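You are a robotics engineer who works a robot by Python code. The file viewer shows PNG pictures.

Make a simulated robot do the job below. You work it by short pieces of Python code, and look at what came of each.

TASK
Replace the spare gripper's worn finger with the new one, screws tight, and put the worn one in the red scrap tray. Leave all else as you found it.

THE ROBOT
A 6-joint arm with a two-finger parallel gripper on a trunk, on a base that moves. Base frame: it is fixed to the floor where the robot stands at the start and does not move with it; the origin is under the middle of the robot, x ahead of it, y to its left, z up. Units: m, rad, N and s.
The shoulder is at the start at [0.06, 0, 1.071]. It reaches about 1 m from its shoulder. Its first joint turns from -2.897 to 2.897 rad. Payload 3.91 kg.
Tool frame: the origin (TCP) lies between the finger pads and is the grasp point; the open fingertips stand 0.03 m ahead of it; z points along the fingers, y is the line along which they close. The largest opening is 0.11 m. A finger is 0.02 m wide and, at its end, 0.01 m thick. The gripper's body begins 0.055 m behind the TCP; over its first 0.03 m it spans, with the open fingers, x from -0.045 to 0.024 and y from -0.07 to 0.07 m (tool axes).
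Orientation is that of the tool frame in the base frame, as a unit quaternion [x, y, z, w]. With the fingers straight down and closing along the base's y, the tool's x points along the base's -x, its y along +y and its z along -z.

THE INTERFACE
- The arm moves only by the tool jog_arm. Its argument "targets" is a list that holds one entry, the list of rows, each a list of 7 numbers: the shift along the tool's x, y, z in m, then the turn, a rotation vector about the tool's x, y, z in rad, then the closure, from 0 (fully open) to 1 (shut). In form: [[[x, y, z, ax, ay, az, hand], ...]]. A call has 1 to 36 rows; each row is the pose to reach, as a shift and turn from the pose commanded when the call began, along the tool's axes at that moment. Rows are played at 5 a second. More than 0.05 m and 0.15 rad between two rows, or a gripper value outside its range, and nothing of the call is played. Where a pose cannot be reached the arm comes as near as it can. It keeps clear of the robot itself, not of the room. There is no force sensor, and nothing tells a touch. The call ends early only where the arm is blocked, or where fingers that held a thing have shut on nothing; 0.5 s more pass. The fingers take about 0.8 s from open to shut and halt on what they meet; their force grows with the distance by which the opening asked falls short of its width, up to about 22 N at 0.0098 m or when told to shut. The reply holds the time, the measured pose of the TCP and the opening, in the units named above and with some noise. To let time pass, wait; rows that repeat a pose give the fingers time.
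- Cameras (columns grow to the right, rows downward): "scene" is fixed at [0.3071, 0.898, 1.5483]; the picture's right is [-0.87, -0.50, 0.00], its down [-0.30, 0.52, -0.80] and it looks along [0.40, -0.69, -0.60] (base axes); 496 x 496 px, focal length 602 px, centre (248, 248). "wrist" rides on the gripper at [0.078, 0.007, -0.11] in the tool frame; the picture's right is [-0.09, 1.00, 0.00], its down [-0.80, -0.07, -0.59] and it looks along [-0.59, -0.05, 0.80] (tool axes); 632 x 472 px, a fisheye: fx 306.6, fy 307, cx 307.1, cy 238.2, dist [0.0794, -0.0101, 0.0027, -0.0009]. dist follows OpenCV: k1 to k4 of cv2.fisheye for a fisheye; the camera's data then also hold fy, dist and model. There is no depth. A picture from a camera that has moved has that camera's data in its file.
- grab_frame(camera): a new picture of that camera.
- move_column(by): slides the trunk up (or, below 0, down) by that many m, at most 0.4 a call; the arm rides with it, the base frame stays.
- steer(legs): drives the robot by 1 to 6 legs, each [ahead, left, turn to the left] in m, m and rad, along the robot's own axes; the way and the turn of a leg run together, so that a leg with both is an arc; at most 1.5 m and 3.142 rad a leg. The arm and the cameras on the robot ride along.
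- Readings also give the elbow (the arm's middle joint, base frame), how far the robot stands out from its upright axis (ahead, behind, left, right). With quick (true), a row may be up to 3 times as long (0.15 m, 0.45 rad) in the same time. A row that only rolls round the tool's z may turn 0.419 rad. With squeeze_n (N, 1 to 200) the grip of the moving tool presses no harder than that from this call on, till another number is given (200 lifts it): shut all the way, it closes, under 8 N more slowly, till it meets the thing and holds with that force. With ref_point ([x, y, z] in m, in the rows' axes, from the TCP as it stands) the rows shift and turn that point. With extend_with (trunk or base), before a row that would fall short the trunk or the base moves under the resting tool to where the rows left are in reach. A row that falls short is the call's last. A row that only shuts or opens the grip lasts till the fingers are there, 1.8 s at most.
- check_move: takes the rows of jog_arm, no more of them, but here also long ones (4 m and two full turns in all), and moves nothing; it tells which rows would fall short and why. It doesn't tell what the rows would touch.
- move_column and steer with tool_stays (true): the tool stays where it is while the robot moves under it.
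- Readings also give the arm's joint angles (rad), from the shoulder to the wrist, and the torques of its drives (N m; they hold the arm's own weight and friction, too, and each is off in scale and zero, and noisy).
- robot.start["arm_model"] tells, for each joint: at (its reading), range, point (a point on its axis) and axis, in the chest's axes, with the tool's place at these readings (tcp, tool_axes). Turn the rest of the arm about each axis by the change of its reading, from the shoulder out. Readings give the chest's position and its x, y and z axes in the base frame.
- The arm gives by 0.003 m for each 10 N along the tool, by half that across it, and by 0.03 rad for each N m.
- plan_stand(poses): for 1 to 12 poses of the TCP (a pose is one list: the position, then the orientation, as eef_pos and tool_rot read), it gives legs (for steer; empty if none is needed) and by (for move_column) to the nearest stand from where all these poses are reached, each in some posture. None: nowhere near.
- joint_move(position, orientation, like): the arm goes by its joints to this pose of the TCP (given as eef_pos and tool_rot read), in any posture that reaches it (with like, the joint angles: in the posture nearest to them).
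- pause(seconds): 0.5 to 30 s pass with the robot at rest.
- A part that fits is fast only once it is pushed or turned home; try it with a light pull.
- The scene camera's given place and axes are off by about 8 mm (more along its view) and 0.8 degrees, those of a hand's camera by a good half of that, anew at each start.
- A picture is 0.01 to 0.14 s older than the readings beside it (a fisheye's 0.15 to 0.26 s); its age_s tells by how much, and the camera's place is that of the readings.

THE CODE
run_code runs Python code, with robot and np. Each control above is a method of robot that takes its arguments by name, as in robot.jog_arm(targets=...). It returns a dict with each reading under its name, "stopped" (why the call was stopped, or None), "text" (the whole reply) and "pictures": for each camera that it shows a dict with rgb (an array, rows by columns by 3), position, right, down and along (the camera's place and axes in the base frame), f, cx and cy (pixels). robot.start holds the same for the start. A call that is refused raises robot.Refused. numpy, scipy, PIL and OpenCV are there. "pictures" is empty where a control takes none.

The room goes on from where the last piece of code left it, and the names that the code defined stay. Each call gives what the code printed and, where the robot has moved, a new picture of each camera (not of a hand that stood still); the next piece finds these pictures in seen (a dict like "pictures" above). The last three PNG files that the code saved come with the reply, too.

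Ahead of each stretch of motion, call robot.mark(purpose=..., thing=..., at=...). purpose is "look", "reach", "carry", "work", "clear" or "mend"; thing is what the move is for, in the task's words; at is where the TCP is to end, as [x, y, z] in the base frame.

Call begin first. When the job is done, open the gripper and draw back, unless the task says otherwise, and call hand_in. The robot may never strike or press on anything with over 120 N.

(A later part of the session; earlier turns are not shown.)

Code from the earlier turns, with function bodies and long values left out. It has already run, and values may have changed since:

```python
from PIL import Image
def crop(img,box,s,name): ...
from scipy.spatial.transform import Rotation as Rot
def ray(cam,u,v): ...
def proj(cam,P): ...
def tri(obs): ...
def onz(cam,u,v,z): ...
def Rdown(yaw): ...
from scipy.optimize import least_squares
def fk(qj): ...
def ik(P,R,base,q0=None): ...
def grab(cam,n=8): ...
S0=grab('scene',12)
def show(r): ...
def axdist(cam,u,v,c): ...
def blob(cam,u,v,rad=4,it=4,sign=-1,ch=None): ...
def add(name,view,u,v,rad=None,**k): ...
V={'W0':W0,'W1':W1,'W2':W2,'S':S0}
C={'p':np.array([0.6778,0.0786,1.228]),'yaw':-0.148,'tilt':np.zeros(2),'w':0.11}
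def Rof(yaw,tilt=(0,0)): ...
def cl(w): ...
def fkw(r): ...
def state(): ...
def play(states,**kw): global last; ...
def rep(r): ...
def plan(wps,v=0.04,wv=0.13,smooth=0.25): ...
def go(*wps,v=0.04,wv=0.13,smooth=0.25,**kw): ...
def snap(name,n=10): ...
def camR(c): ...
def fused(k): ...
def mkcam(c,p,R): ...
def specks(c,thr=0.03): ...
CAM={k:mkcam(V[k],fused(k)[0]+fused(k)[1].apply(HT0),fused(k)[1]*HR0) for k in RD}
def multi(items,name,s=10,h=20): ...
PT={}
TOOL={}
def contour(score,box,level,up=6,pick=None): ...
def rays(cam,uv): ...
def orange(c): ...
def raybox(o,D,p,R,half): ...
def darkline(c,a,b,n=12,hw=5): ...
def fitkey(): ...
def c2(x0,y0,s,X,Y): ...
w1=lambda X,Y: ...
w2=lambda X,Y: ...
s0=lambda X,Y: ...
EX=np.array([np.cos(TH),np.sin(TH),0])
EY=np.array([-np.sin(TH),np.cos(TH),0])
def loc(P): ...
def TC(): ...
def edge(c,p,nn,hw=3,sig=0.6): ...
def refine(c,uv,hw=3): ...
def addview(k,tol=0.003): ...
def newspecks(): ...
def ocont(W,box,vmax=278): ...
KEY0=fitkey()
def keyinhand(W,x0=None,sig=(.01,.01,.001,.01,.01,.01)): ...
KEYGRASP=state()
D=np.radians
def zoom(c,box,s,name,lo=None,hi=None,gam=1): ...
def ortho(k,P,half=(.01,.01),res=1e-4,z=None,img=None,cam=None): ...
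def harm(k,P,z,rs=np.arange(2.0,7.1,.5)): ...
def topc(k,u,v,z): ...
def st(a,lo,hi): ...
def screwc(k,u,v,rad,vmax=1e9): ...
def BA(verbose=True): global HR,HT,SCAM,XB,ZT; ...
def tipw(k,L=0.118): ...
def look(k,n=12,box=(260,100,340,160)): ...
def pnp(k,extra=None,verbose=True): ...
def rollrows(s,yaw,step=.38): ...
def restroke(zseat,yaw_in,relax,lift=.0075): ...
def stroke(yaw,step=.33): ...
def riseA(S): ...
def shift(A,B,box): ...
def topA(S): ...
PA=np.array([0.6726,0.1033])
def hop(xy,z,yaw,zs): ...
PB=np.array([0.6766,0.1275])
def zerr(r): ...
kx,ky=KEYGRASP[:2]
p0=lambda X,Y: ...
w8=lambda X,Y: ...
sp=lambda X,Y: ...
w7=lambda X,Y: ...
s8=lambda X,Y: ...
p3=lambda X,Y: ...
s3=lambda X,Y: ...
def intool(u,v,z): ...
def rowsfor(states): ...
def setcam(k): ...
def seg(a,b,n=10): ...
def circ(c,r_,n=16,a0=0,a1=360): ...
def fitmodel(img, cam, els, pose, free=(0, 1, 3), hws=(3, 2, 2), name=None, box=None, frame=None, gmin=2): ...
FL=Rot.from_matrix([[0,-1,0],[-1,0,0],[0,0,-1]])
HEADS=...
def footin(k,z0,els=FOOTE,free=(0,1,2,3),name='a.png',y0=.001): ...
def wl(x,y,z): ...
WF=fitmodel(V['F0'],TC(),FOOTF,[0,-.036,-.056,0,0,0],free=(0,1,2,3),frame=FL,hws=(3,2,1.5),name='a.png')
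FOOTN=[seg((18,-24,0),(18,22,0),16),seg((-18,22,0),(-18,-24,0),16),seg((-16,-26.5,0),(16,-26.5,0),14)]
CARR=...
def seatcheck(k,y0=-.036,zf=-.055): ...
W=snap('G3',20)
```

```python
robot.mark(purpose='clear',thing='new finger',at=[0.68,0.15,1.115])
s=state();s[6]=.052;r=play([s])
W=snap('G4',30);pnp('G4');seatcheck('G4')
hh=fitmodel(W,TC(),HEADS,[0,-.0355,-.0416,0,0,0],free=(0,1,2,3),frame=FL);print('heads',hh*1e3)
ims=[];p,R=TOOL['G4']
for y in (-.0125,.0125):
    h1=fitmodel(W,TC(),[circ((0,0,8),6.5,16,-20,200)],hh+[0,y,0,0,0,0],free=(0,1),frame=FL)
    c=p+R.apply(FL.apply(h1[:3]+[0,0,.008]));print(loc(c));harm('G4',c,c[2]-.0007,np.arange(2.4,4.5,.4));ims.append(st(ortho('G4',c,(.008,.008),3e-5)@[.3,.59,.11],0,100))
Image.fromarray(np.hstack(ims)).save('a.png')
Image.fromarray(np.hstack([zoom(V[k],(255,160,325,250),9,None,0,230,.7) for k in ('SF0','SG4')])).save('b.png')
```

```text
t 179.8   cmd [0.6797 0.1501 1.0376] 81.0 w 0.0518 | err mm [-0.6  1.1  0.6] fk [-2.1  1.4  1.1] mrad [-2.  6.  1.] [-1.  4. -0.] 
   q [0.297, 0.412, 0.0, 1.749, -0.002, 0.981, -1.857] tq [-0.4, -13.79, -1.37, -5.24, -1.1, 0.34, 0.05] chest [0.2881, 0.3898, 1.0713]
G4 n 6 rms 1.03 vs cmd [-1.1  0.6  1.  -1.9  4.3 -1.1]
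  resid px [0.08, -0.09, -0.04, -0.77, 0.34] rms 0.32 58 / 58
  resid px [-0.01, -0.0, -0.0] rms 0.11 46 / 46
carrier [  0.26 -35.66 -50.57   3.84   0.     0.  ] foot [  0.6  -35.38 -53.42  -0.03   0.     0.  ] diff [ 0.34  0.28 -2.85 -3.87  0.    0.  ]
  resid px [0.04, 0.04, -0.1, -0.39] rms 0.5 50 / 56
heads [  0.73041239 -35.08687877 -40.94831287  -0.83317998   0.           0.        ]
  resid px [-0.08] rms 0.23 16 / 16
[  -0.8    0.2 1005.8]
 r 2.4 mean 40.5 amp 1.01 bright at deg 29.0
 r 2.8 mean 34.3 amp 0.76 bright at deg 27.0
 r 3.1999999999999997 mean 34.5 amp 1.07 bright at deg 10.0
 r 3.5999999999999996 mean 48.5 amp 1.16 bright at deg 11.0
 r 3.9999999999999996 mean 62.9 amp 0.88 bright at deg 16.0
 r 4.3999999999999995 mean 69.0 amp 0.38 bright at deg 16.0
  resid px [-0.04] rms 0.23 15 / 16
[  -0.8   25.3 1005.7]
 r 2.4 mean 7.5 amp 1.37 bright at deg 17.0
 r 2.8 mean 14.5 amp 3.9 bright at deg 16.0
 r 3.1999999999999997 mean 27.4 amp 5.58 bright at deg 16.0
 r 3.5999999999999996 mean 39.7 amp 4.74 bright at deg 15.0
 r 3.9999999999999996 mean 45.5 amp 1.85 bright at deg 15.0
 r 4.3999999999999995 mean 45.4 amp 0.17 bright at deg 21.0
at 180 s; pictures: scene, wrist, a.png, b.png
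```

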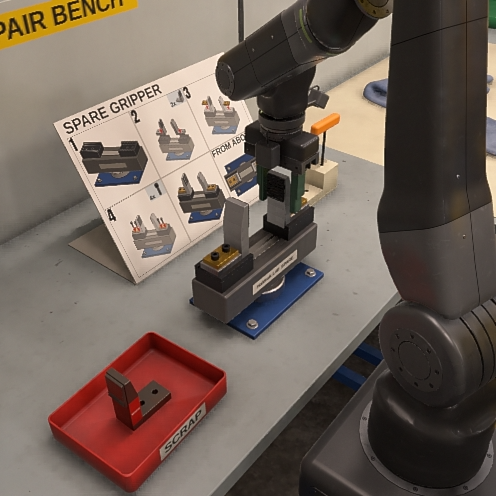

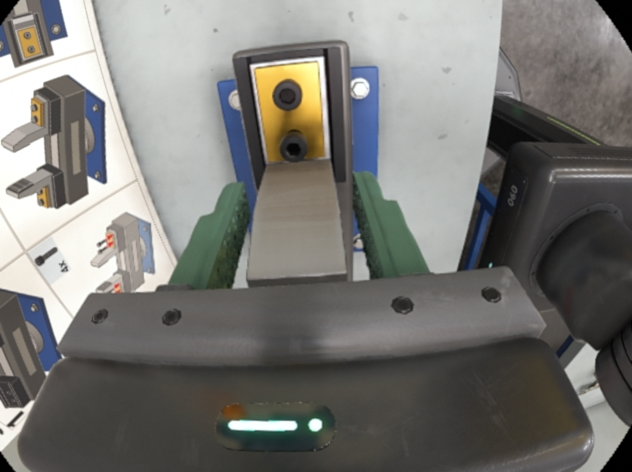

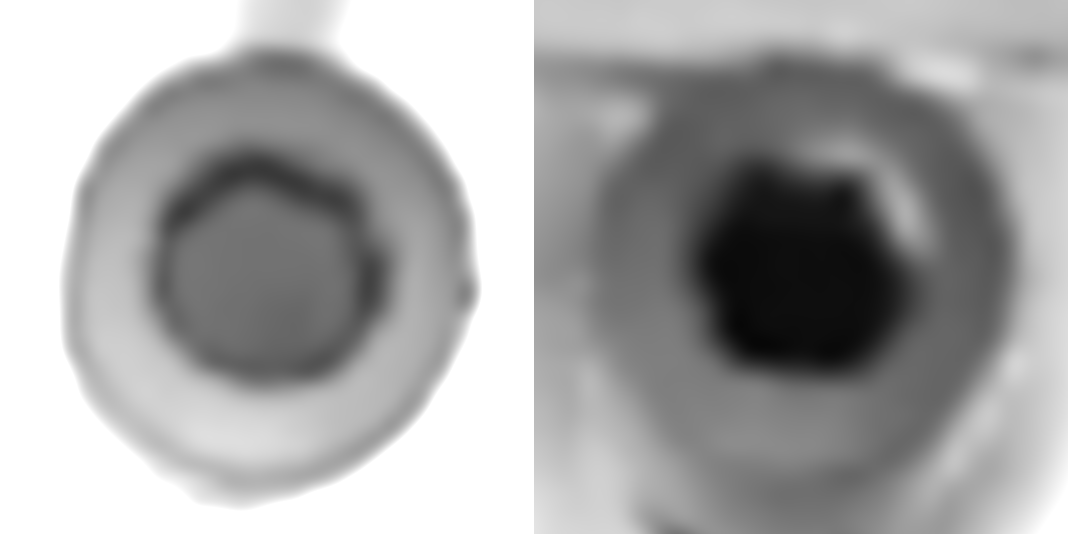

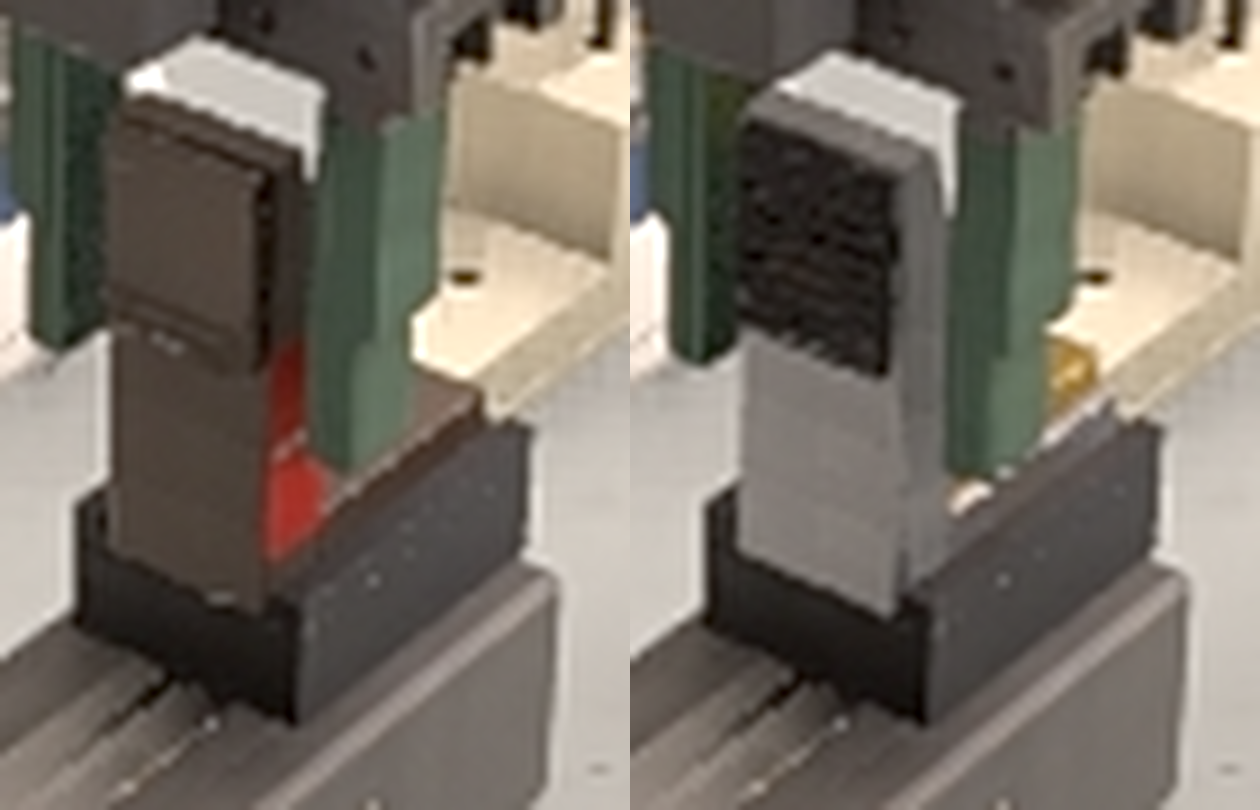

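```python
robot.mark(purpose='reach',thing='hex key',at=[float(x) for x in KEYGRASP[:3]])
r=go(dict(z=1.12,v=.03),dict(p=[.695,.07,1.12]),dict(p=[kx,ky,1.09],yaw=KEYGRASP[3],tilt=KEYGRASP[4:6],w=.04),dict(z=0.987,w=.034,v=.03),dict(z=0.983,v=.003),smooth=.3)
W=snap('K2');pnp('K2');p,R=TOOL['K2'];print('hole in tool',R.inv().apply(PT['kh']-p)*1e3)
keyinhand(V['W6']);keyinhand(W)
```

```text
t 184.4   cmd [ 0.7336 -0.1489  0.983 ] 81.2 w 0.0332 | err mm [-0.9 -0.6  0. ] fk [-1.9 -1.2  1.9] mrad [6. 4. 1.] [ 4.  2. -3.] 
   q [0.695, 0.972, 0.0, 0.932, 0.002, 1.236, -2.258] tq [-0.2, -24.77, -1.35, -5.91, -1.23, 0.29, 0.01] chest [0.2881, 0.387, 1.0719]
K2 n 29 rms 0.63 vs cmd [-0.6 -0.9 -0.5  4.6  2.6 -2.8]
hole in tool [-1.3232174  -0.33239568 63.25042531]
key in hand mm/mrad [  0.3  -0.4 -28.6  50.8  -2.7  20.4] rms 0.51 222
key in hand mm/mrad [   3.5   -0.7  -30.4    3.5 -101.7   -2. ] rms 0.8 243
at 184 s; pictures: scene, wrist
```

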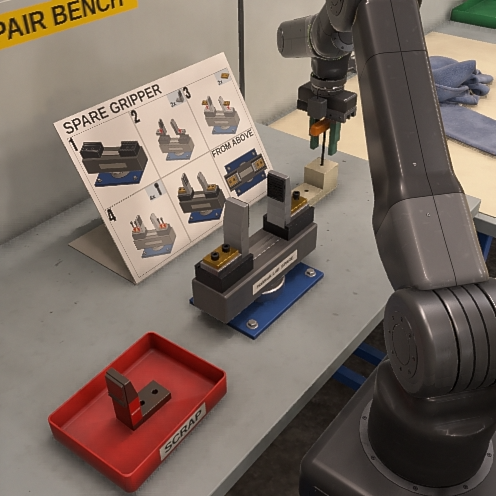

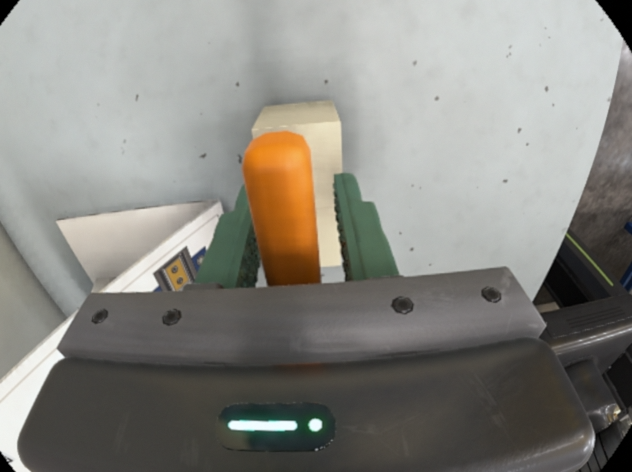

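```python
S_=V['SN0'];box=(300,105,345,142);s=orange(S_);x0,y0,x1,y1=box;mx=np.percentile(s[y0:y1,x0:x1],90);bg=np.percentile(s[y0:y1,x0:x1],35)
def keyaxis(S_,kw):
    s=orange(S_);hs=refine(S_,contour(s,box,(np.percentile(s[y0:y1,x0:x1],90)+np.percentile(s[y0:y1,x0:x1],35))/2),2);hw_=ocont(V[kw],(230,100,350,300),270)
    HD=[(SCAM,rays(SCAM,hs)),(CAM[kw],rays(CAM[kw],hw_))];SD=rays(SCAM,darkline(S_,(321.9,161),(324,138)))
    def f(x):
        p=x[:3];R=Rof(x[3],x[4:6]);o=[]
        for c,Dd in HD:
            d,t=raybox(c['position'],Dd,p,R,KEY0[6:9]-KEY0[9]);o.append((d-KEY0[9])/t*c['f']*np.sqrt(30/len(d)))
        ax=R.apply([0,0,1]);n=np.cross(SD,ax);n/=np.linalg.norm(n,axis=1,keepdims=True);o.append(n@(p-SCAM['position'])/1.25*601)
        o.append(((p+ax*.119)[:2]-PT['kh'][:2])/.0002);o.append([(p[2]-1.0112)/.0003])
        return np.concatenate(o)
    s=least_squares(f,KEY0[:6],loss='soft_l1',f_scale=.3,x_scale=[1e-3]*3+[1e-2]*3);print(s.x.round(4),np.degrees(s.x[3]),s.fun.std());return s.x
k_old=keyaxis(S0,'W5');k_new=keyaxis(S_,'K2')
p,R=TOOL['K2'];print('handle in tool',R.inv().apply(k_new[:3]-p)*1e3,'world',(k_new[:3]-p)*1e3,'rot',(Rof(k_new[3],k_new[4:6])*R.inv()).as_rotvec()*1e3)
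```

```text
[ 0.7334 -0.1489  1.0111  1.4144  0.0037 -0.0018] 81.03757346194129 0.14860019332796384
[ 0.7332 -0.1531  1.0109  1.4152  0.0392 -0.003 ] 81.08332278271897 0.16458222495448868
handle in tool [  3.17068251  -0.81833622 -28.39205062] world [ 0.27384994 -3.30383783 28.38734052] rot [37.62917446 -1.55334439  0.77462502]
at 184 s; pictures: none, as the robot has not moved
```

```python
s=state();s[:3]+=[.0003,-.0021,0];s[4]+=.036;s1=(state()+s)/2;s2=s.copy();s2[6]=0
r=play([s1,s,s2])
W=snap('K3');pnp('K3');p,R=TOOL['K3'];print('hole in tool',R.inv().apply(PT['kh']-p)*1e3);keyinhand(W)
```

```text
t 185.8   cmd [ 0.7339 -0.151   0.983 ] 81.2 w 0.0172 | err mm [-0.   0.   0.7] fk [-2.1 -0.4  2.6] mrad [-2.  4. -2.] [-3.  3. -1.] 
   q [0.702, 0.984, 0.0, 0.902, 0.021, 1.276, -2.272] tq [-0.37, -25.29, -1.34, -6.22, -1.22, 0.31, 0.05] chest [0.2881, 0.3869, 1.0719]
K3 n 27 rms 0.5 vs cmd [-0.7 -0.   0.4 -2.   3.  -1.8]
hole in tool [-0.69541752 -0.21032561 64.18014883]
key in hand mm/mrad [  1.2  -0.1 -28.1  49.7  -7.3  16. ] rms 0.52 231
at 186 s; pictures: scene, wrist
```

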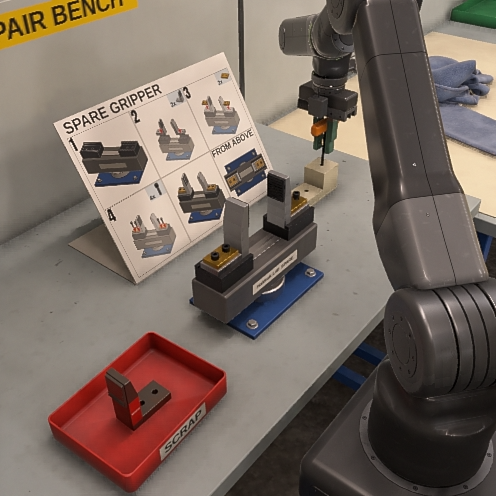

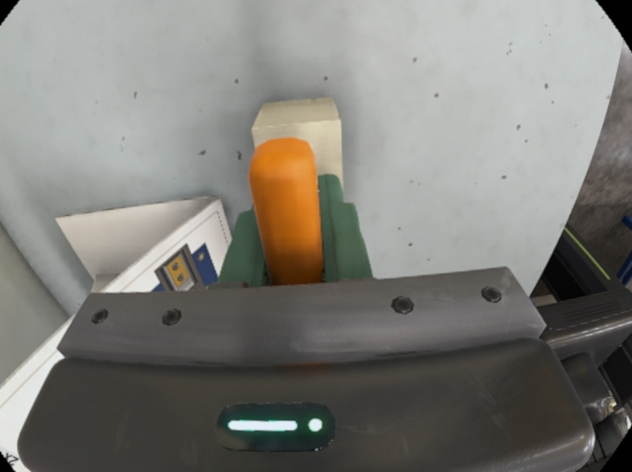

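```python
robot.mark(purpose='carry',thing='hex key',at=[float(PA[0]),float(PA[1]),1.126])
r=go(dict(p=[kx+.0003,ky+.0008,0.989],tilt=KEYGRASP[4:6],n=2),dict(z=1.07,v=.022),dict(p=[.712,-.055,1.14],yaw=D(95)),dict(p=[.688,.04,1.145],yaw=D(112),tilt=(.001,-.004)),smooth=.3)
W=snap('K4',20);pnp('K4')
Image.fromarray(np.hstack([zoom(V[k],(287,122,315,150),18,None,20,230) for k in ('W7','K4')])).save('a.png')
def scenetip(S_,k):
    p,R=TOOL[k];a=proj(SCAM,p+R.apply([0,0,.05]));b=proj(SCAM,p+R.apply([0,0,.11]));l=darkline(S_,a,b,20,4);pf=np.polyfit(l[:,1],l[:,0],1);t=proj(SCAM,p+R.apply([0,0,.119]));e,g=edge(S_,(np.polyval(pf,t[1]),t[1]),np.array([0,1.]),3)
    print('shaft off px',np.polyval(pf,a[1])-a[0],np.polyval(pf,b[1])-b[0],'end dv',e[1]-t[1])
scenetip(V['SW7'],'W7');scenetip(V['SK4'],'K4')
```

```text
t 189.1   cmd [0.688 0.04  1.145] 112.0 w 0.0172 | err mm [-0.3  0.8  0. ] fk [-0.  -0.6  2.5] mrad [0. 6. 0.] [-1.  4. -2.] 
   q [0.503, 0.438, 0.0, 1.361, 0.0, 1.342, -2.604] tq [-0.45, -16.62, -1.0, -6.42, -1.15, 0.33, 0.11] chest [0.2895, 0.388, 1.072]
K4 n 20 rms 0.6 vs cmd [-0.3 -0.1  0.8 -0.8  5.  -0.7]
shaft off px 0.08014605911552053 0.2135932918904473 end dv 0.4407290173642764
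shaft off px -0.4911911646864269 -0.5325548014587298 end dv 0.35030620583151517
at 189 s; pictures: scene, wrist, a.png
```

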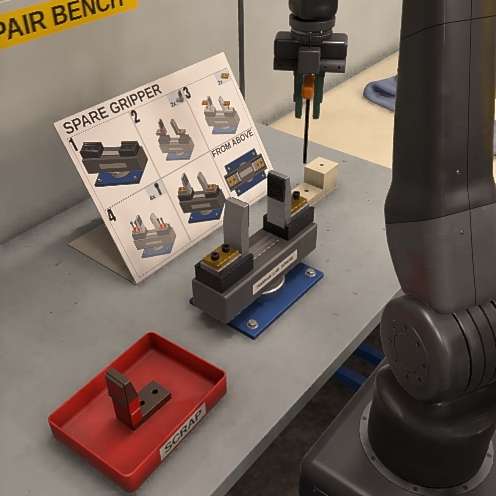

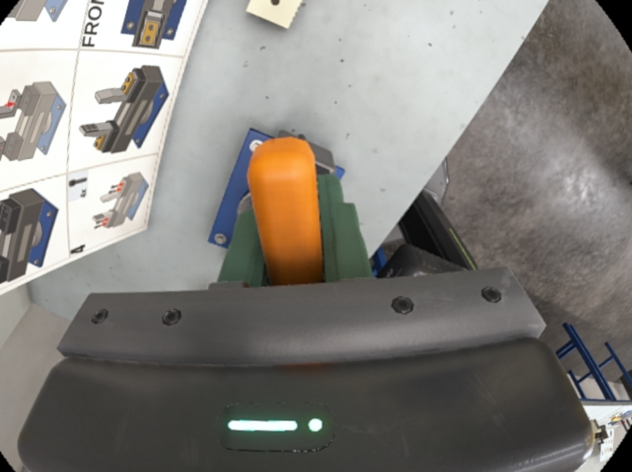

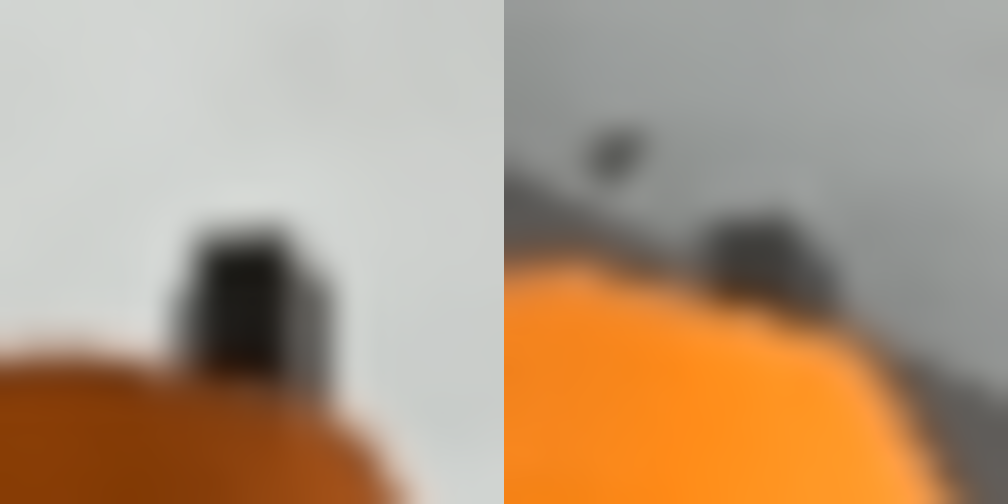

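```python
TIPUV=(300.6,137.4)
r=go(dict(p=[*PA,1.138],yaw=D(118),v=.03),dict(z=1.129,v=.008),dict(z=1.126,v=.002),smooth=.2)
W=look('TA0');pnp('TA0');print('tip',loc(tipw('TA0')[0]));screwc('TA0',300,135,8.6,136.5);print(topA(V['STA0']))
```

```text
t 191.4   cmd [0.6726 0.1033 1.126 ] 118.0 w 0.0172 | err mm [-0.8 -0.1  0. ] fk [ 0.3 -0.7  2. ] mrad [ 1.  0. -2.] [-0. -0. -0.] 
   q [0.408, 0.339, 0.0, 1.553, 0.003, 1.246, -2.616] tq [0.17, -13.93, -1.29, -6.55, -1.22, 0.23, 0.01] chest [0.2894, 0.3883, 1.072]
TA0 n 12 rms 0.66 vs cmd [-1.1  0.4  1.3  1.4  0.5 -0.4]
tip [  -0.1    0.6 1009.3]
TA0 301.11 135.39 [16.7 23.5] 21
(array([191.54, 190.19, 190.96, 191.36], dtype=float32), 191.01)
at 191 s; pictures: scene, wrist, a.png
```

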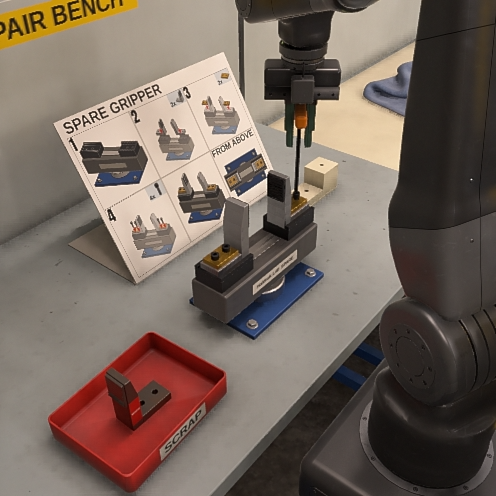

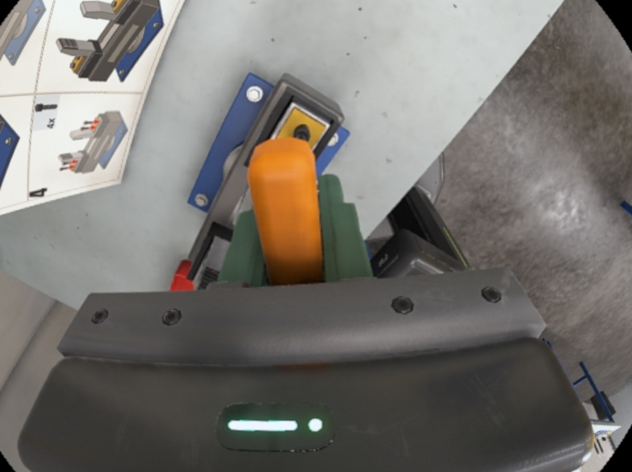

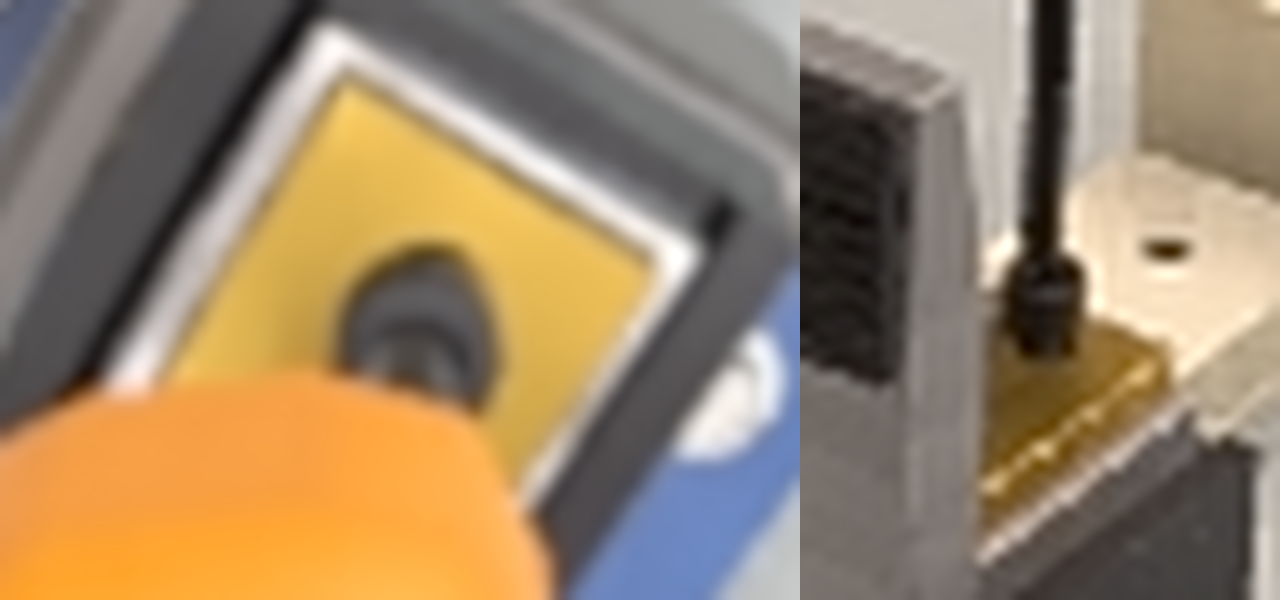

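```python
robot.mark(purpose='work',thing='outer screw of the new finger',at=[float(PA[0]),float(PA[1]),1.114])
s=state();rows=[]
for z in (1.1235,1.121,1.119,1.1178): s=s.copy();s[:3]=[PA[0]-.0002,PA[1]-.0002,z];rows.append(s)
r=play(rows);V['STA1']=grab('scene',4);print(zerr(r),topA(V['STA1']))
if zerr(r)<3.8:
    r=stroke(D(-185));V['STA2']=grab('scene',4);print(zerr(r),topA(V['STA2']))
    Image.fromarray(np.hstack([zoom(V[k],(284,180,310,212),16,None,0,230,.8) for k in ('STA1','STA2','SA6')])).save('b.png')
```

```text
t 192.7   cmd [0.6724 0.1031 1.1178] 118.0 w 0.0172 | err mm [-1.3  0.4  1.8] fk [-1.2  0.8  3.8] mrad [ 2.  2. -0.] [ 1.  2. -0.] 
   q [0.41, 0.347, 0.0, 1.562, 0.003, 1.232, -2.618] tq [-0.2, -11.04, -1.25, -4.95, -0.79, 0.11, 0.06] chest [0.2883, 0.3902, 1.0717]
3.160991048303252 (array([191.54, 190.72, 191.  , 191.32], dtype=float32), 191.15)
t 196.8   cmd [0.6724 0.1031 1.1178] -185.0 w 0.0172 | err mm [-0.9 -0.2  3. ] fk [-0.5  0.8  3.1] mrad [-1.  4. -1.] [-2.  3. -2.] 
   q [0.407, 0.347, 0.0, 1.564, 0.0, 1.229, 2.676] tq [-1.62, -12.98, -1.19, -6.24, -0.57, 0.21, 0.02] chest [0.2886, 0.3898, 1.0716]
3.056675743423609 (array([191.7 , 191.43, 191.66, 191.96], dtype=float32), 191.69)
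at 197 s; pictures: scene, wrist, b.png
```

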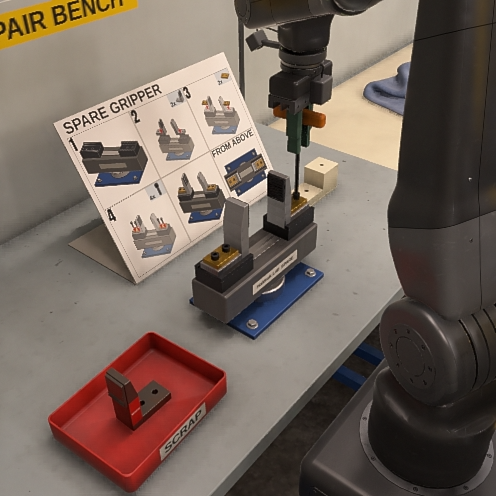

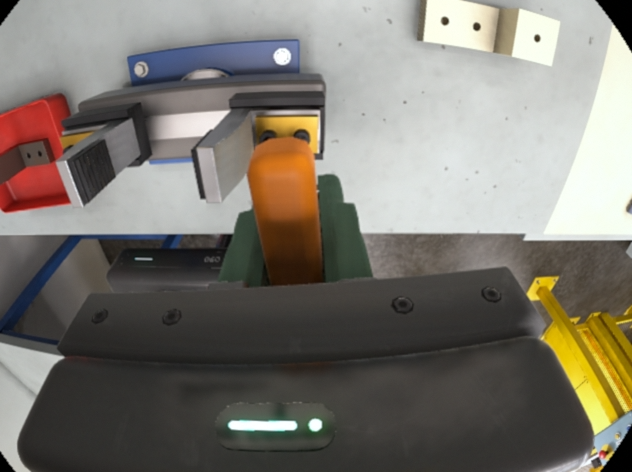

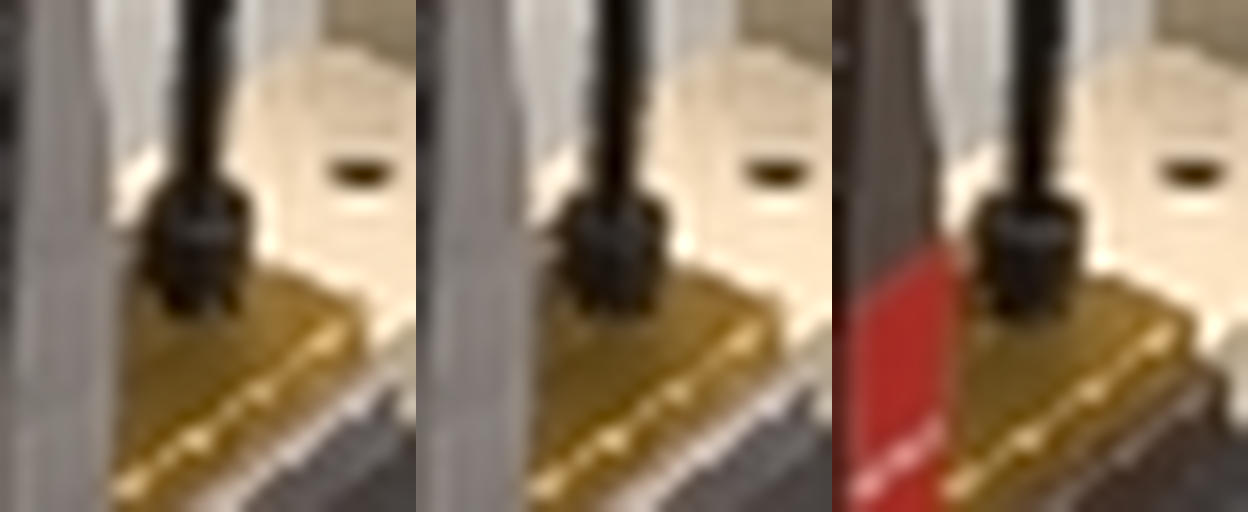

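```python
for i,z in enumerate((1.1170,1.1160,1.1150)):
    r=restroke(z,D(118),D(3),lift=.0095)
    if r['stopped'] or zerr(r)>4.2: print('not seated',zerr(r));break
    r=stroke(D(-185));V['STA%d'%(i+3)]=grab('scene',4);print(zerr(r),topA(V['STA%d'%(i+3)]),shift(V['STA%d'%(i+2)],V['STA%d'%(i+3)],(272,105,330,156)))
    if r['stopped']: break
Image.fromarray(np.hstack([zoom(V[k],(284,180,310,212),16,None,0,230,.8) for k in ('STA%d'%(i+3),'SA3','SA1')])).save('b.png')
```

```text
t 201.2   cmd [0.6724 0.1031 1.117 ] 118.0 w 0.0172 | err mm [-1.1  0.   3.7] fk [-0.6  1.   3.5] mrad [-2.  2. -3.] [-3.  1. -5.] 
   q [0.407, 0.347, 0.0, 1.566, 0.0, 1.225, -2.609] tq [-0.09, -11.37, -1.24, -4.81, -0.56, 0.08, 0.02] chest [0.2884, 0.39, 1.0718]
t 205.4   cmd [0.6724 0.1031 1.117 ] -185.0 w 0.0172 | err mm [0.1 0.7 0.2] fk [-0.7  1.2  2.4] mrad [ 3.  4. -3.] [-1.  4. -2.] 
   q [0.407, 0.349, 0.0, 1.566, 0.0, 1.227, 2.676] tq [0.06, -13.23, -1.28, -6.02, -1.0, 0.14, 0.01] chest [0.2886, 0.39, 1.0716]
1.679319491231679 (array([192.38, 191.73, 192.21, 192.64], dtype=float32), 192.24) [0.007 0.636 0.   ]
t 209.7   cmd [0.6724 0.1031 1.116 ] 118.0 w 0.0172 | err mm [-0.1  1.1  1.2] fk [-1.   1.1  3.4] mrad [-3.  1. -3.] [-3.  1. -3.] 
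   q [0.407, 0.347, 0.0, 1.569, 0.0, 1.222, -2.611] tq [-0.19, -11.87, -1.13, -4.85, -0.61, 0.07, 0.03] chest [0.2885, 0.3899, 1.0717]
t 213.9   cmd [0.6724 0.1031 1.116 ] -185.0 w 0.0172 | err mm [-1.8  0.5  0.9] fk [-1.6  0.6  2.5] mrad [ 1. -2. -7.] [-2. -2. -7.] 
   q [0.41, 0.347, 0.0, 1.571, 0.003, 1.218, 2.677] tq [-1.53, -13.47, -1.2, -5.75, -0.86, 0.24, 0.03] chest [0.2884, 0.3898, 1.0716]
1.961391428918935 (array([192.58, 192.59, 192.74, 192.97], dtype=float32), 192.72) [0.451 0.632 0.001]
t 218.3   cmd [0.6724 0.1031 1.115 ] 118.0 w 0.0172 | err mm [-1.5  0.8  1.9] fk [-0.9  1.2  3.6] mrad [ 0. -1. -2.] [-1. -1. -2.] 
   q [0.408, 0.349, 0.0, 1.569, 0.003, 1.22, -2.615] tq [-0.6, -12.21, -1.26, -5.14, -0.48, 0.03, -0.01] chest [0.2882, 0.39, 1.0718]
t 222.4   cmd [0.6724 0.1031 1.115 ] -185.0 w 0.0172 | err mm [0.4 1.2 1.3] fk [-1.3  1.4  2.1] mrad [1. 2. 3.] [-2.  3.  2.] 
   q [0.407, 0.349, 0.0, 1.573, 0.0, 1.218, 2.672] tq [-1.79, -13.17, -1.15, -5.98, -0.59, 0.11, 0.02] chest [0.2886, 0.3898, 1.0716]
1.8643071560577873 (array([193.11, 192.75, 193.24, 193.66], dtype=float32), 193.19) [-0.375  0.496  0.002]
at 222 s; pictures: scene, wrist, b.png
```

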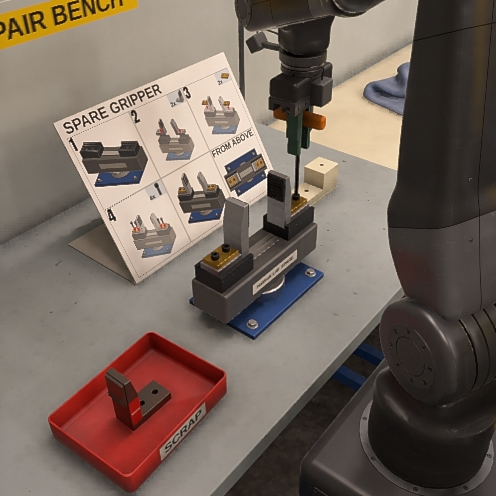

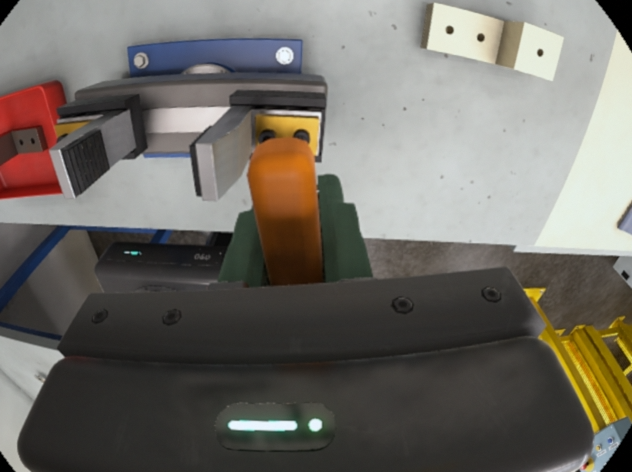

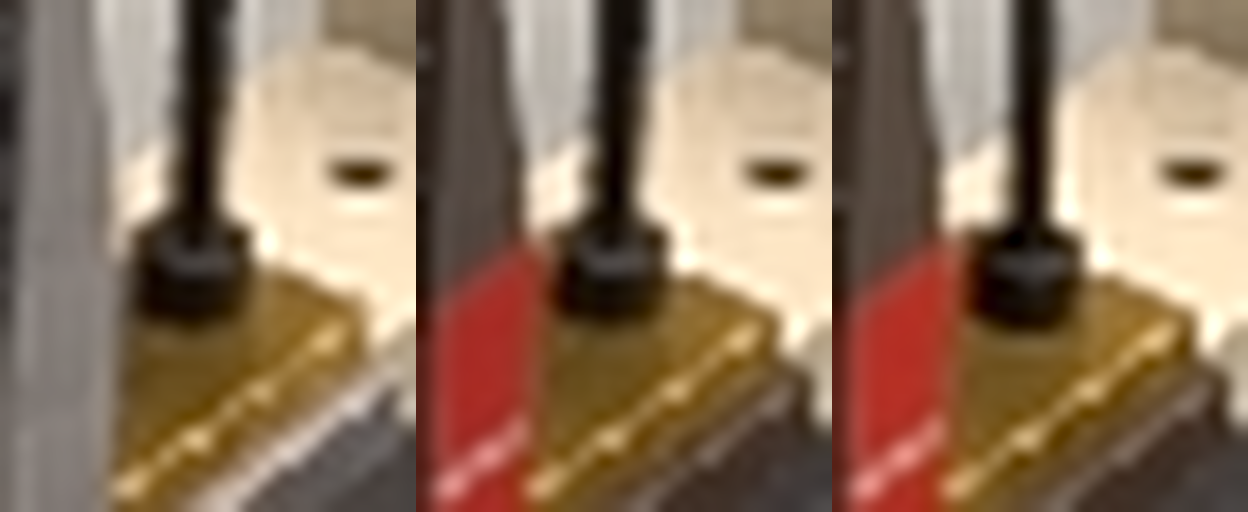

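```python
robot.mark(purpose='reach',thing='inner screw of the new finger',at=[float(PB[0]),float(PB[1]),1.126])
def hop2(xy,z,yaw,zs,relax):
    s0=state();s0[3]+=relax;rows=[]
    for zz in (s0[2]+.003,(s0[2]+z)/2+.002,z): s=s0.copy();s[2]=zz;rows.append(s)
    s0=rows[-1];sg=np.sign(yaw-s0[3])
    for i,f in enumerate((.25,.7,1)):
        s=s0.copy();s[:3]+=f*(np.r_[xy,z]-s0[:3]);s[3]+=sg*.14*(i+1);rows.append(s)
    rows+=rollrows(rows[-1],yaw)
    for zz in zs: s=rows[-1].copy();s[2]=zz;rows.append(s)
    return play(rows)
r=hop2(PB+[-.0002,0],1.130,D(136),[1.128,1.1265,1.126],D(3))
W=look('TB0');pnp('TB0');print('tip',loc(tipw('TB0')[0]));screwc('TB0',300,135,8.6,136.5)
```

```text
t 227.6   cmd [0.6764 0.1275 1.126 ] 136.0 w 0.0172 | err mm [1.3 0.2 1.2] fk [-1.1  1.7  1.7] mrad [ 3.  4. -1.] [ 3.  2. -1.] 
   q [0.353, 0.312, 0.0, 1.587, 0.005, 1.243, -2.875] tq [-0.58, -13.85, -1.27, -6.17, -1.33, 0.23, 0.08] chest [0.2887, 0.3899, 1.0716]
TB0 n 16 rms 0.53 vs cmd [ 0.2 -0.6  1.5  4.1  1.6 -2.1]
tip [   1.2   24.8 1009.5]
TB0 301.28 135.2 [16.1 18.8] 19
at 228 s; pictures: scene, wrist, a.png
```

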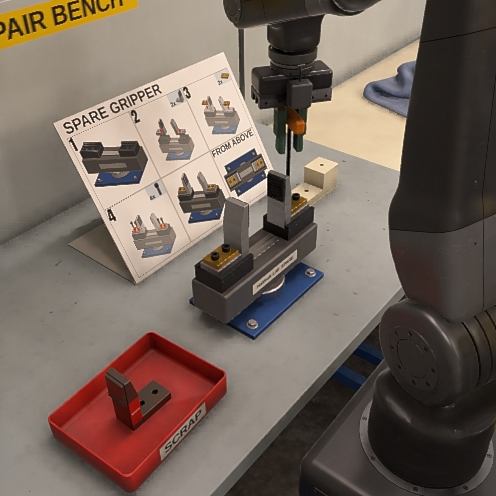

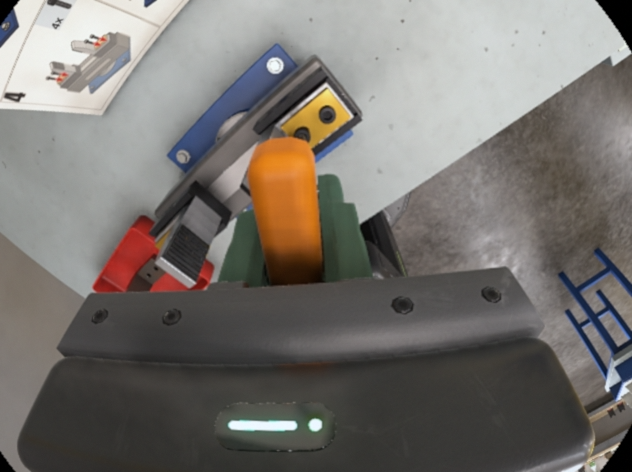

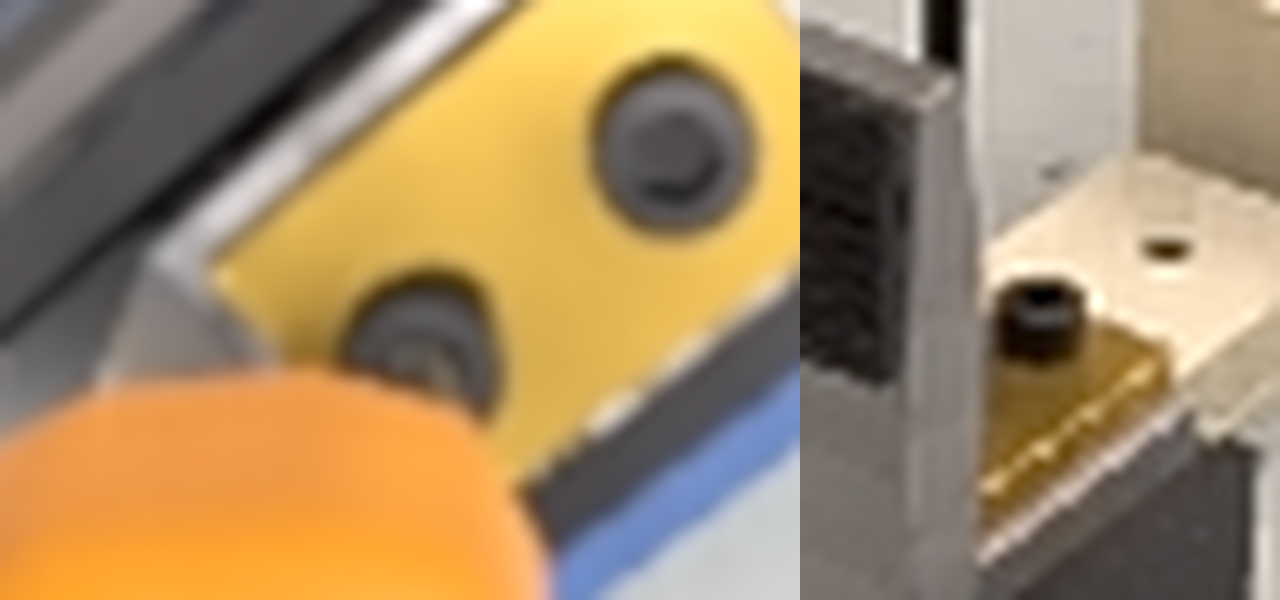

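```python
robot.mark(purpose='work',thing='inner screw of the new finger',at=[float(PB[0]),float(PB[1]),1.1135])
s=state();rows=[];xy=s[:2]+[-.0005,0]
for z in (1.1235,1.121,1.119,1.118): s=s.copy();s[:3]=[*xy,z];rows.append(s)
r=play(rows);TS=[grab('scene',3)];print(zerr(r))
if zerr(r)<4:
    r=stroke(D(-167));TE=[grab('scene',3)]
    for i,z in enumerate((1.1170,1.1160,1.1150)):
        r=restroke(z,D(136),D(3),lift=.0095);TS.append(grab('scene',3));sh=shift(TS[-2],TS[-1],(270,112,315,165));print('   start shift',sh,zerr(r))
        if r['stopped'] or zerr(r)>4.2 or sh[1]<.25: print('not seated',zerr(r));break
        r=stroke(D(-167));TE.append(grab('scene',3));print('   end shift',shift(TE[-2],TE[-1],(260,112,325,165)),zerr(r))
        if r['stopped']: break
```

```text
t 228.5   cmd [0.6759 0.1275 1.118 ] 136.0 w 0.0172 | err mm [-0.4  1.2  2.1] fk [-0.9  1.1  3.7] mrad [-1. -0. -3.] [ 0.  0. -2.] 
   q [0.354, 0.318, 0.0, 1.599, 0.003, 1.222, -2.875] tq [-0.4, -11.37, -1.36, -4.84, -0.81, 0.16, 0.07] chest [0.2886, 0.39, 1.0717]
3.1339514981243433
t 232.7   cmd [0.6759 0.1275 1.118 ] -167.0 w 0.0172 | err mm [-0.6 -0.1  2.7] fk [-0.8  1.2  2.4] mrad [-3.  2. -2.] [-4.  3. -1.] 
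   q [0.351, 0.319, 0.0, 1.602, -0.002, 1.218, 2.417] tq [-0.83, -12.58, -1.27, -5.5, -0.95, 0.33, 0.07] chest [0.2886, 0.3899, 1.0716]
t 237.0   cmd [0.6759 0.1275 1.117 ] 136.0 w 0.0172 | err mm [-0.3 -0.3  3.7] fk [-0.5  1.1  3.7] mrad [-1.  4. -3.] [-3.  5. -3.] 
   q [0.351, 0.321, 0.0, 1.599, -0.002, 1.222, -2.869] tq [-1.17, -11.48, -1.02, -5.34, -0.93, 0.15, 0.1] chest [0.2885, 0.39, 1.0717]
   start shift [-0.362  0.42  -0.003] 3.719459019368543
t 241.3   cmd [0.6759 0.1275 1.117 ] -167.0 w 0.0172 | err mm [-1.1  0.   0.9] fk [-0.3  0.5  2.6] mrad [ 1.  4. -4.] [-1.  4. -5.] 
   q [0.353, 0.323, 0.0, 1.599, 0.0, 1.22, 2.419] tq [-0.93, -13.4, -1.24, -5.41, -1.22, 0.1, 0.08] chest [0.2886, 0.39, 1.0716]
   end shift [-0.13   0.374 -0.001] 2.0635352028053333
t 245.7   cmd [0.6759 0.1275 1.116 ] 136.0 w 0.0172 | err mm [-1.1  0.3  1.9] fk [-0.5  1.6  3.6] mrad [ 1.  3. -1.] [-1.  3. -2.] 
   q [0.351, 0.321, 0.0, 1.602, 0.0, 1.218, -2.871] tq [-0.79, -11.43, -1.03, -4.86, -0.99, 0.12, 0.09] chest [0.2886, 0.39, 1.0717]
   start shift [0.006 0.564 0.002] 3.0624060183401802
t 249.9   cmd [0.6759 0.1275 1.116 ] -167.0 w 0.0172 | err mm [0.6 0.  0.8] fk [-0.6  1.6  2. ] mrad [-3.  4. -4.] [-1.  4. -5.] 
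   q [0.351, 0.323, 0.0, 1.604, 0.0, 1.215, 2.421] tq [0.02, -12.49, -1.19, -5.57, -0.85, 0.39, 0.05] chest [0.2886, 0.39, 1.0716]
   end shift [0.063 0.654 0.   ] 1.6287511768104945
t 254.2   cmd [0.6759 0.1275 1.115 ] 136.0 w 0.0172 | err mm [ 0.5 -0.3  1.8] fk [-0.3  1.1  3.6] mrad [ 1.  3. -1.] [ 1.  1. -1.] 
   q [0.353, 0.323, 0.0, 1.602, 0.003, 1.215, -2.875] tq [-0.73, -11.09, -1.25, -5.03, -0.86, 0.07, 0.06] chest [0.2885, 0.39, 1.0717]
   start shift [ 0.141  0.565 -0.001] 3.015492586879942
t 258.3   cmd [0.6759 0.1275 1.115 ] -167.0 w 0.0172 | err mm [0.1 0.8 1.1] fk [-0.2  0.9  2.1] mrad [1. 2. 4.] [-0.  2.  3.] 
   q [0.353, 0.325, 0.0, 1.604, 0.002, 1.211, 2.41] tq [-0.5, -12.31, -1.2, -5.96, -0.91, 0.42, 0.08] chest [0.2886, 0.39, 1.0716]
   end shift [ 0.194  0.526 -0.002] 1.755389842717392
at 258 s; pictures: scene, wrist
```

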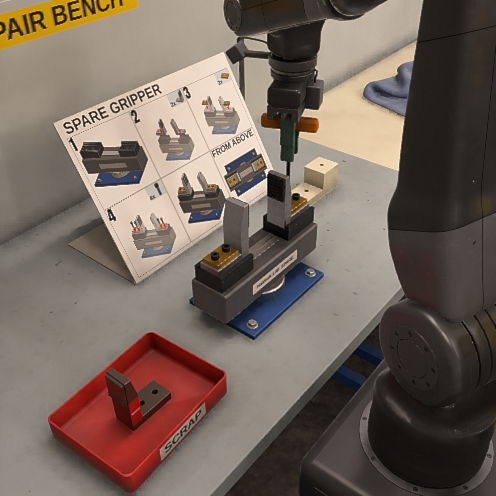

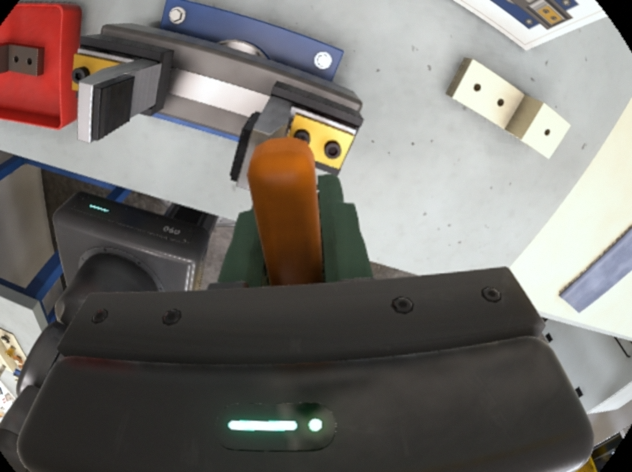

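```python
def yerr(r):
    Rc=Rof(C['yaw'],C['tilt']);return ((Rot.from_quat(r['tool_rot'])*Rc.inv()).as_rotvec()[2]+(fkw(r)[1]*Rc.inv()).as_rotvec()[2])/2*1e3
def nudge(deg,n=2):
    s=state();rows=[]
    for i in range(n): s=s.copy();s[3]+=D(deg)/n;rows.append(s)
    r=play(rows);print('   >>> yaw',round(np.degrees(C['yaw'])),'tq7',r['joint torques'][6],'yerr',round(yerr(r),1),'w',r['grip_width']);return r
def loaded(r): return r['stopped'] or abs(r['joint torques'][6]-.05)>.17 or yerr(r)>14 or r['grip_width']>.0185
r=restroke(1.1136,D(136),D(3),lift=.0095);print(zerr(r))
if zerr(r)<4.5:
    r=stroke(D(-90))
    while not loaded(r) and C['yaw']>D(-184): r=nudge(-14)
```

```text
t 262.8   cmd [0.6759 0.1275 1.1136] 136.0 w 0.0172 | err mm [0.2 1.1 2.5] fk [-0.4  1.5  3.9] mrad [-4.  1. -3.] [-2.  2. -4.] 
   q [0.351, 0.323, 0.0, 1.606, 0.0, 1.21, -2.869] tq [-0.27, -11.89, -1.2, -5.05, -0.79, 0.22, 0.06] chest [0.2885, 0.39, 1.0717]
3.464052878923818
t 266.0   cmd [0.6759 0.1275 1.1136] -90.0 w 0.0172 | err mm [-0.2  0.4  1.6] fk [-0.7  0.6  3.4] mrad [-1. -2. -3.] [-1. -2. -2.] 
   q [0.354, 0.323, 0.0, 1.607, 0.003, 1.206, 1.07] tq [-0.67, -12.22, -1.22, -4.93, -0.46, 0.19, 0.04] chest [0.2884, 0.3899, 1.0716]
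t 266.9   cmd [0.6759 0.1275 1.1136] -104.0 w 0.0172 | err mm [-0.2  0.7  1.6] fk [-0.9  0.6  2.9] mrad [-1.  1. -1.] [-4. -1.  0.] 
   q [0.353, 0.323, 0.0, 1.609, 0.0, 1.204, 1.314] tq [-0.68, -11.72, -1.3, -5.04, -0.73, 0.39, 0.12] chest [0.2885, 0.3899, 1.0716]
   >>> yaw -104 tq7 0.12 yerr -0.4 w 0.0172
t 267.6   cmd [0.6759 0.1275 1.1136] -118.0 w 0.0172 | err mm [-0.2  0.5  1.5] fk [-1.1  1.1  2.7] mrad [-1. -0.  7.] [-1. -0.  6.] 
   q [0.353, 0.323, 0.0, 1.609, 0.002, 1.206, 1.552] tq [0.06, -11.76, -1.22, -5.13, -0.44, 0.42, 0.25] chest [0.2885, 0.3898, 1.0716]
   >>> yaw -118 tq7 0.25 yerr 6.6 w 0.0172
at 268 s; pictures: scene, wrist
```

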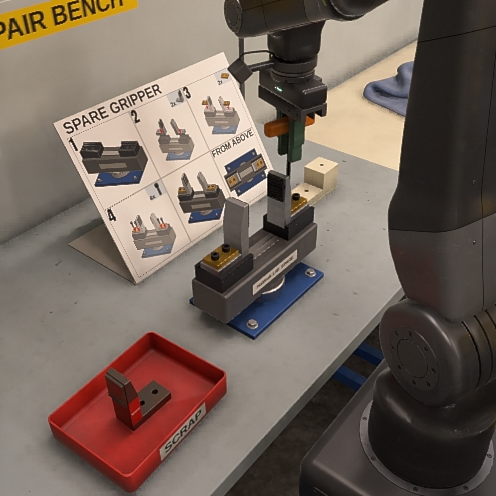

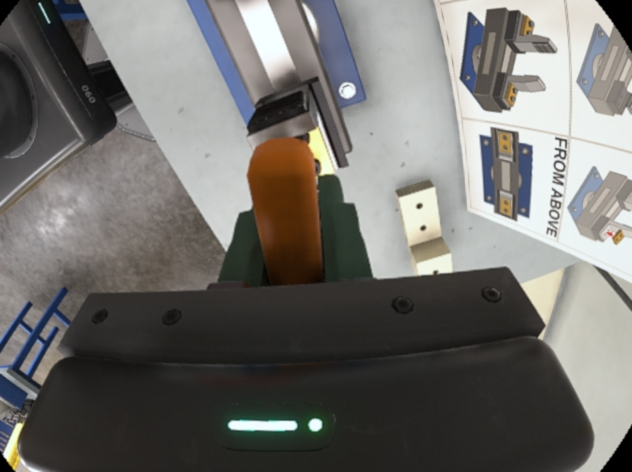

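```python
def handleu():
    W=grab('wrist',3);a=edge(W,(250,188),np.array([1.,0]),14)[0][0];b=edge(W,(313,162),np.array([1.,0]),14)[0][0];return round(a,1),round(b,1)
print(handleu())
for i in range(2):
    r=nudge(-6,1);print(handleu())
    if r['stopped'] or r['grip_width']>.0183 or r['joint torques'][6]>.8: break
```

```text
(np.float64(249.0), np.float64(319.4))
t 268.1   cmd [0.6759 0.1275 1.1136] -124.0 w 0.0172 | err mm [-0.2  0.3  1.5] fk [-0.6  0.6  3.3] mrad [ 2. -1.  6.] [-1. -2.  6.] 
   q [0.354, 0.323, 0.0, 1.607, 0.003, 1.206, 1.655] tq [-0.14, -11.58, -1.1, -5.07, -0.34, 0.43, 0.3] chest [0.2885, 0.3898, 1.0716]
   >>> yaw -124 tq7 0.3 yerr 6.3 w 0.0172
(np.float64(248.7), np.float64(323.5))
t 268.6   cmd [0.6759 0.1275 1.1136] -130.0 w 0.0177 | err mm [-0.3  0.1  1.5] fk [-0.9  0.6  3.1] mrad [ 2. -1. 12.] [ 2. -4. 11.] 
   q [0.356, 0.323, 0.0, 1.607, 0.007, 1.206, 1.752] tq [-0.54, -11.9, -1.27, -5.07, -0.32, 0.44, 0.38] chest [0.2884, 0.3898, 1.0716]
   >>> yaw -130 tq7 0.38 yerr 11.1 w 0.0177
(np.float64(248.1), np.float64(326.5))
at 269 s; pictures: scene, wrist
```

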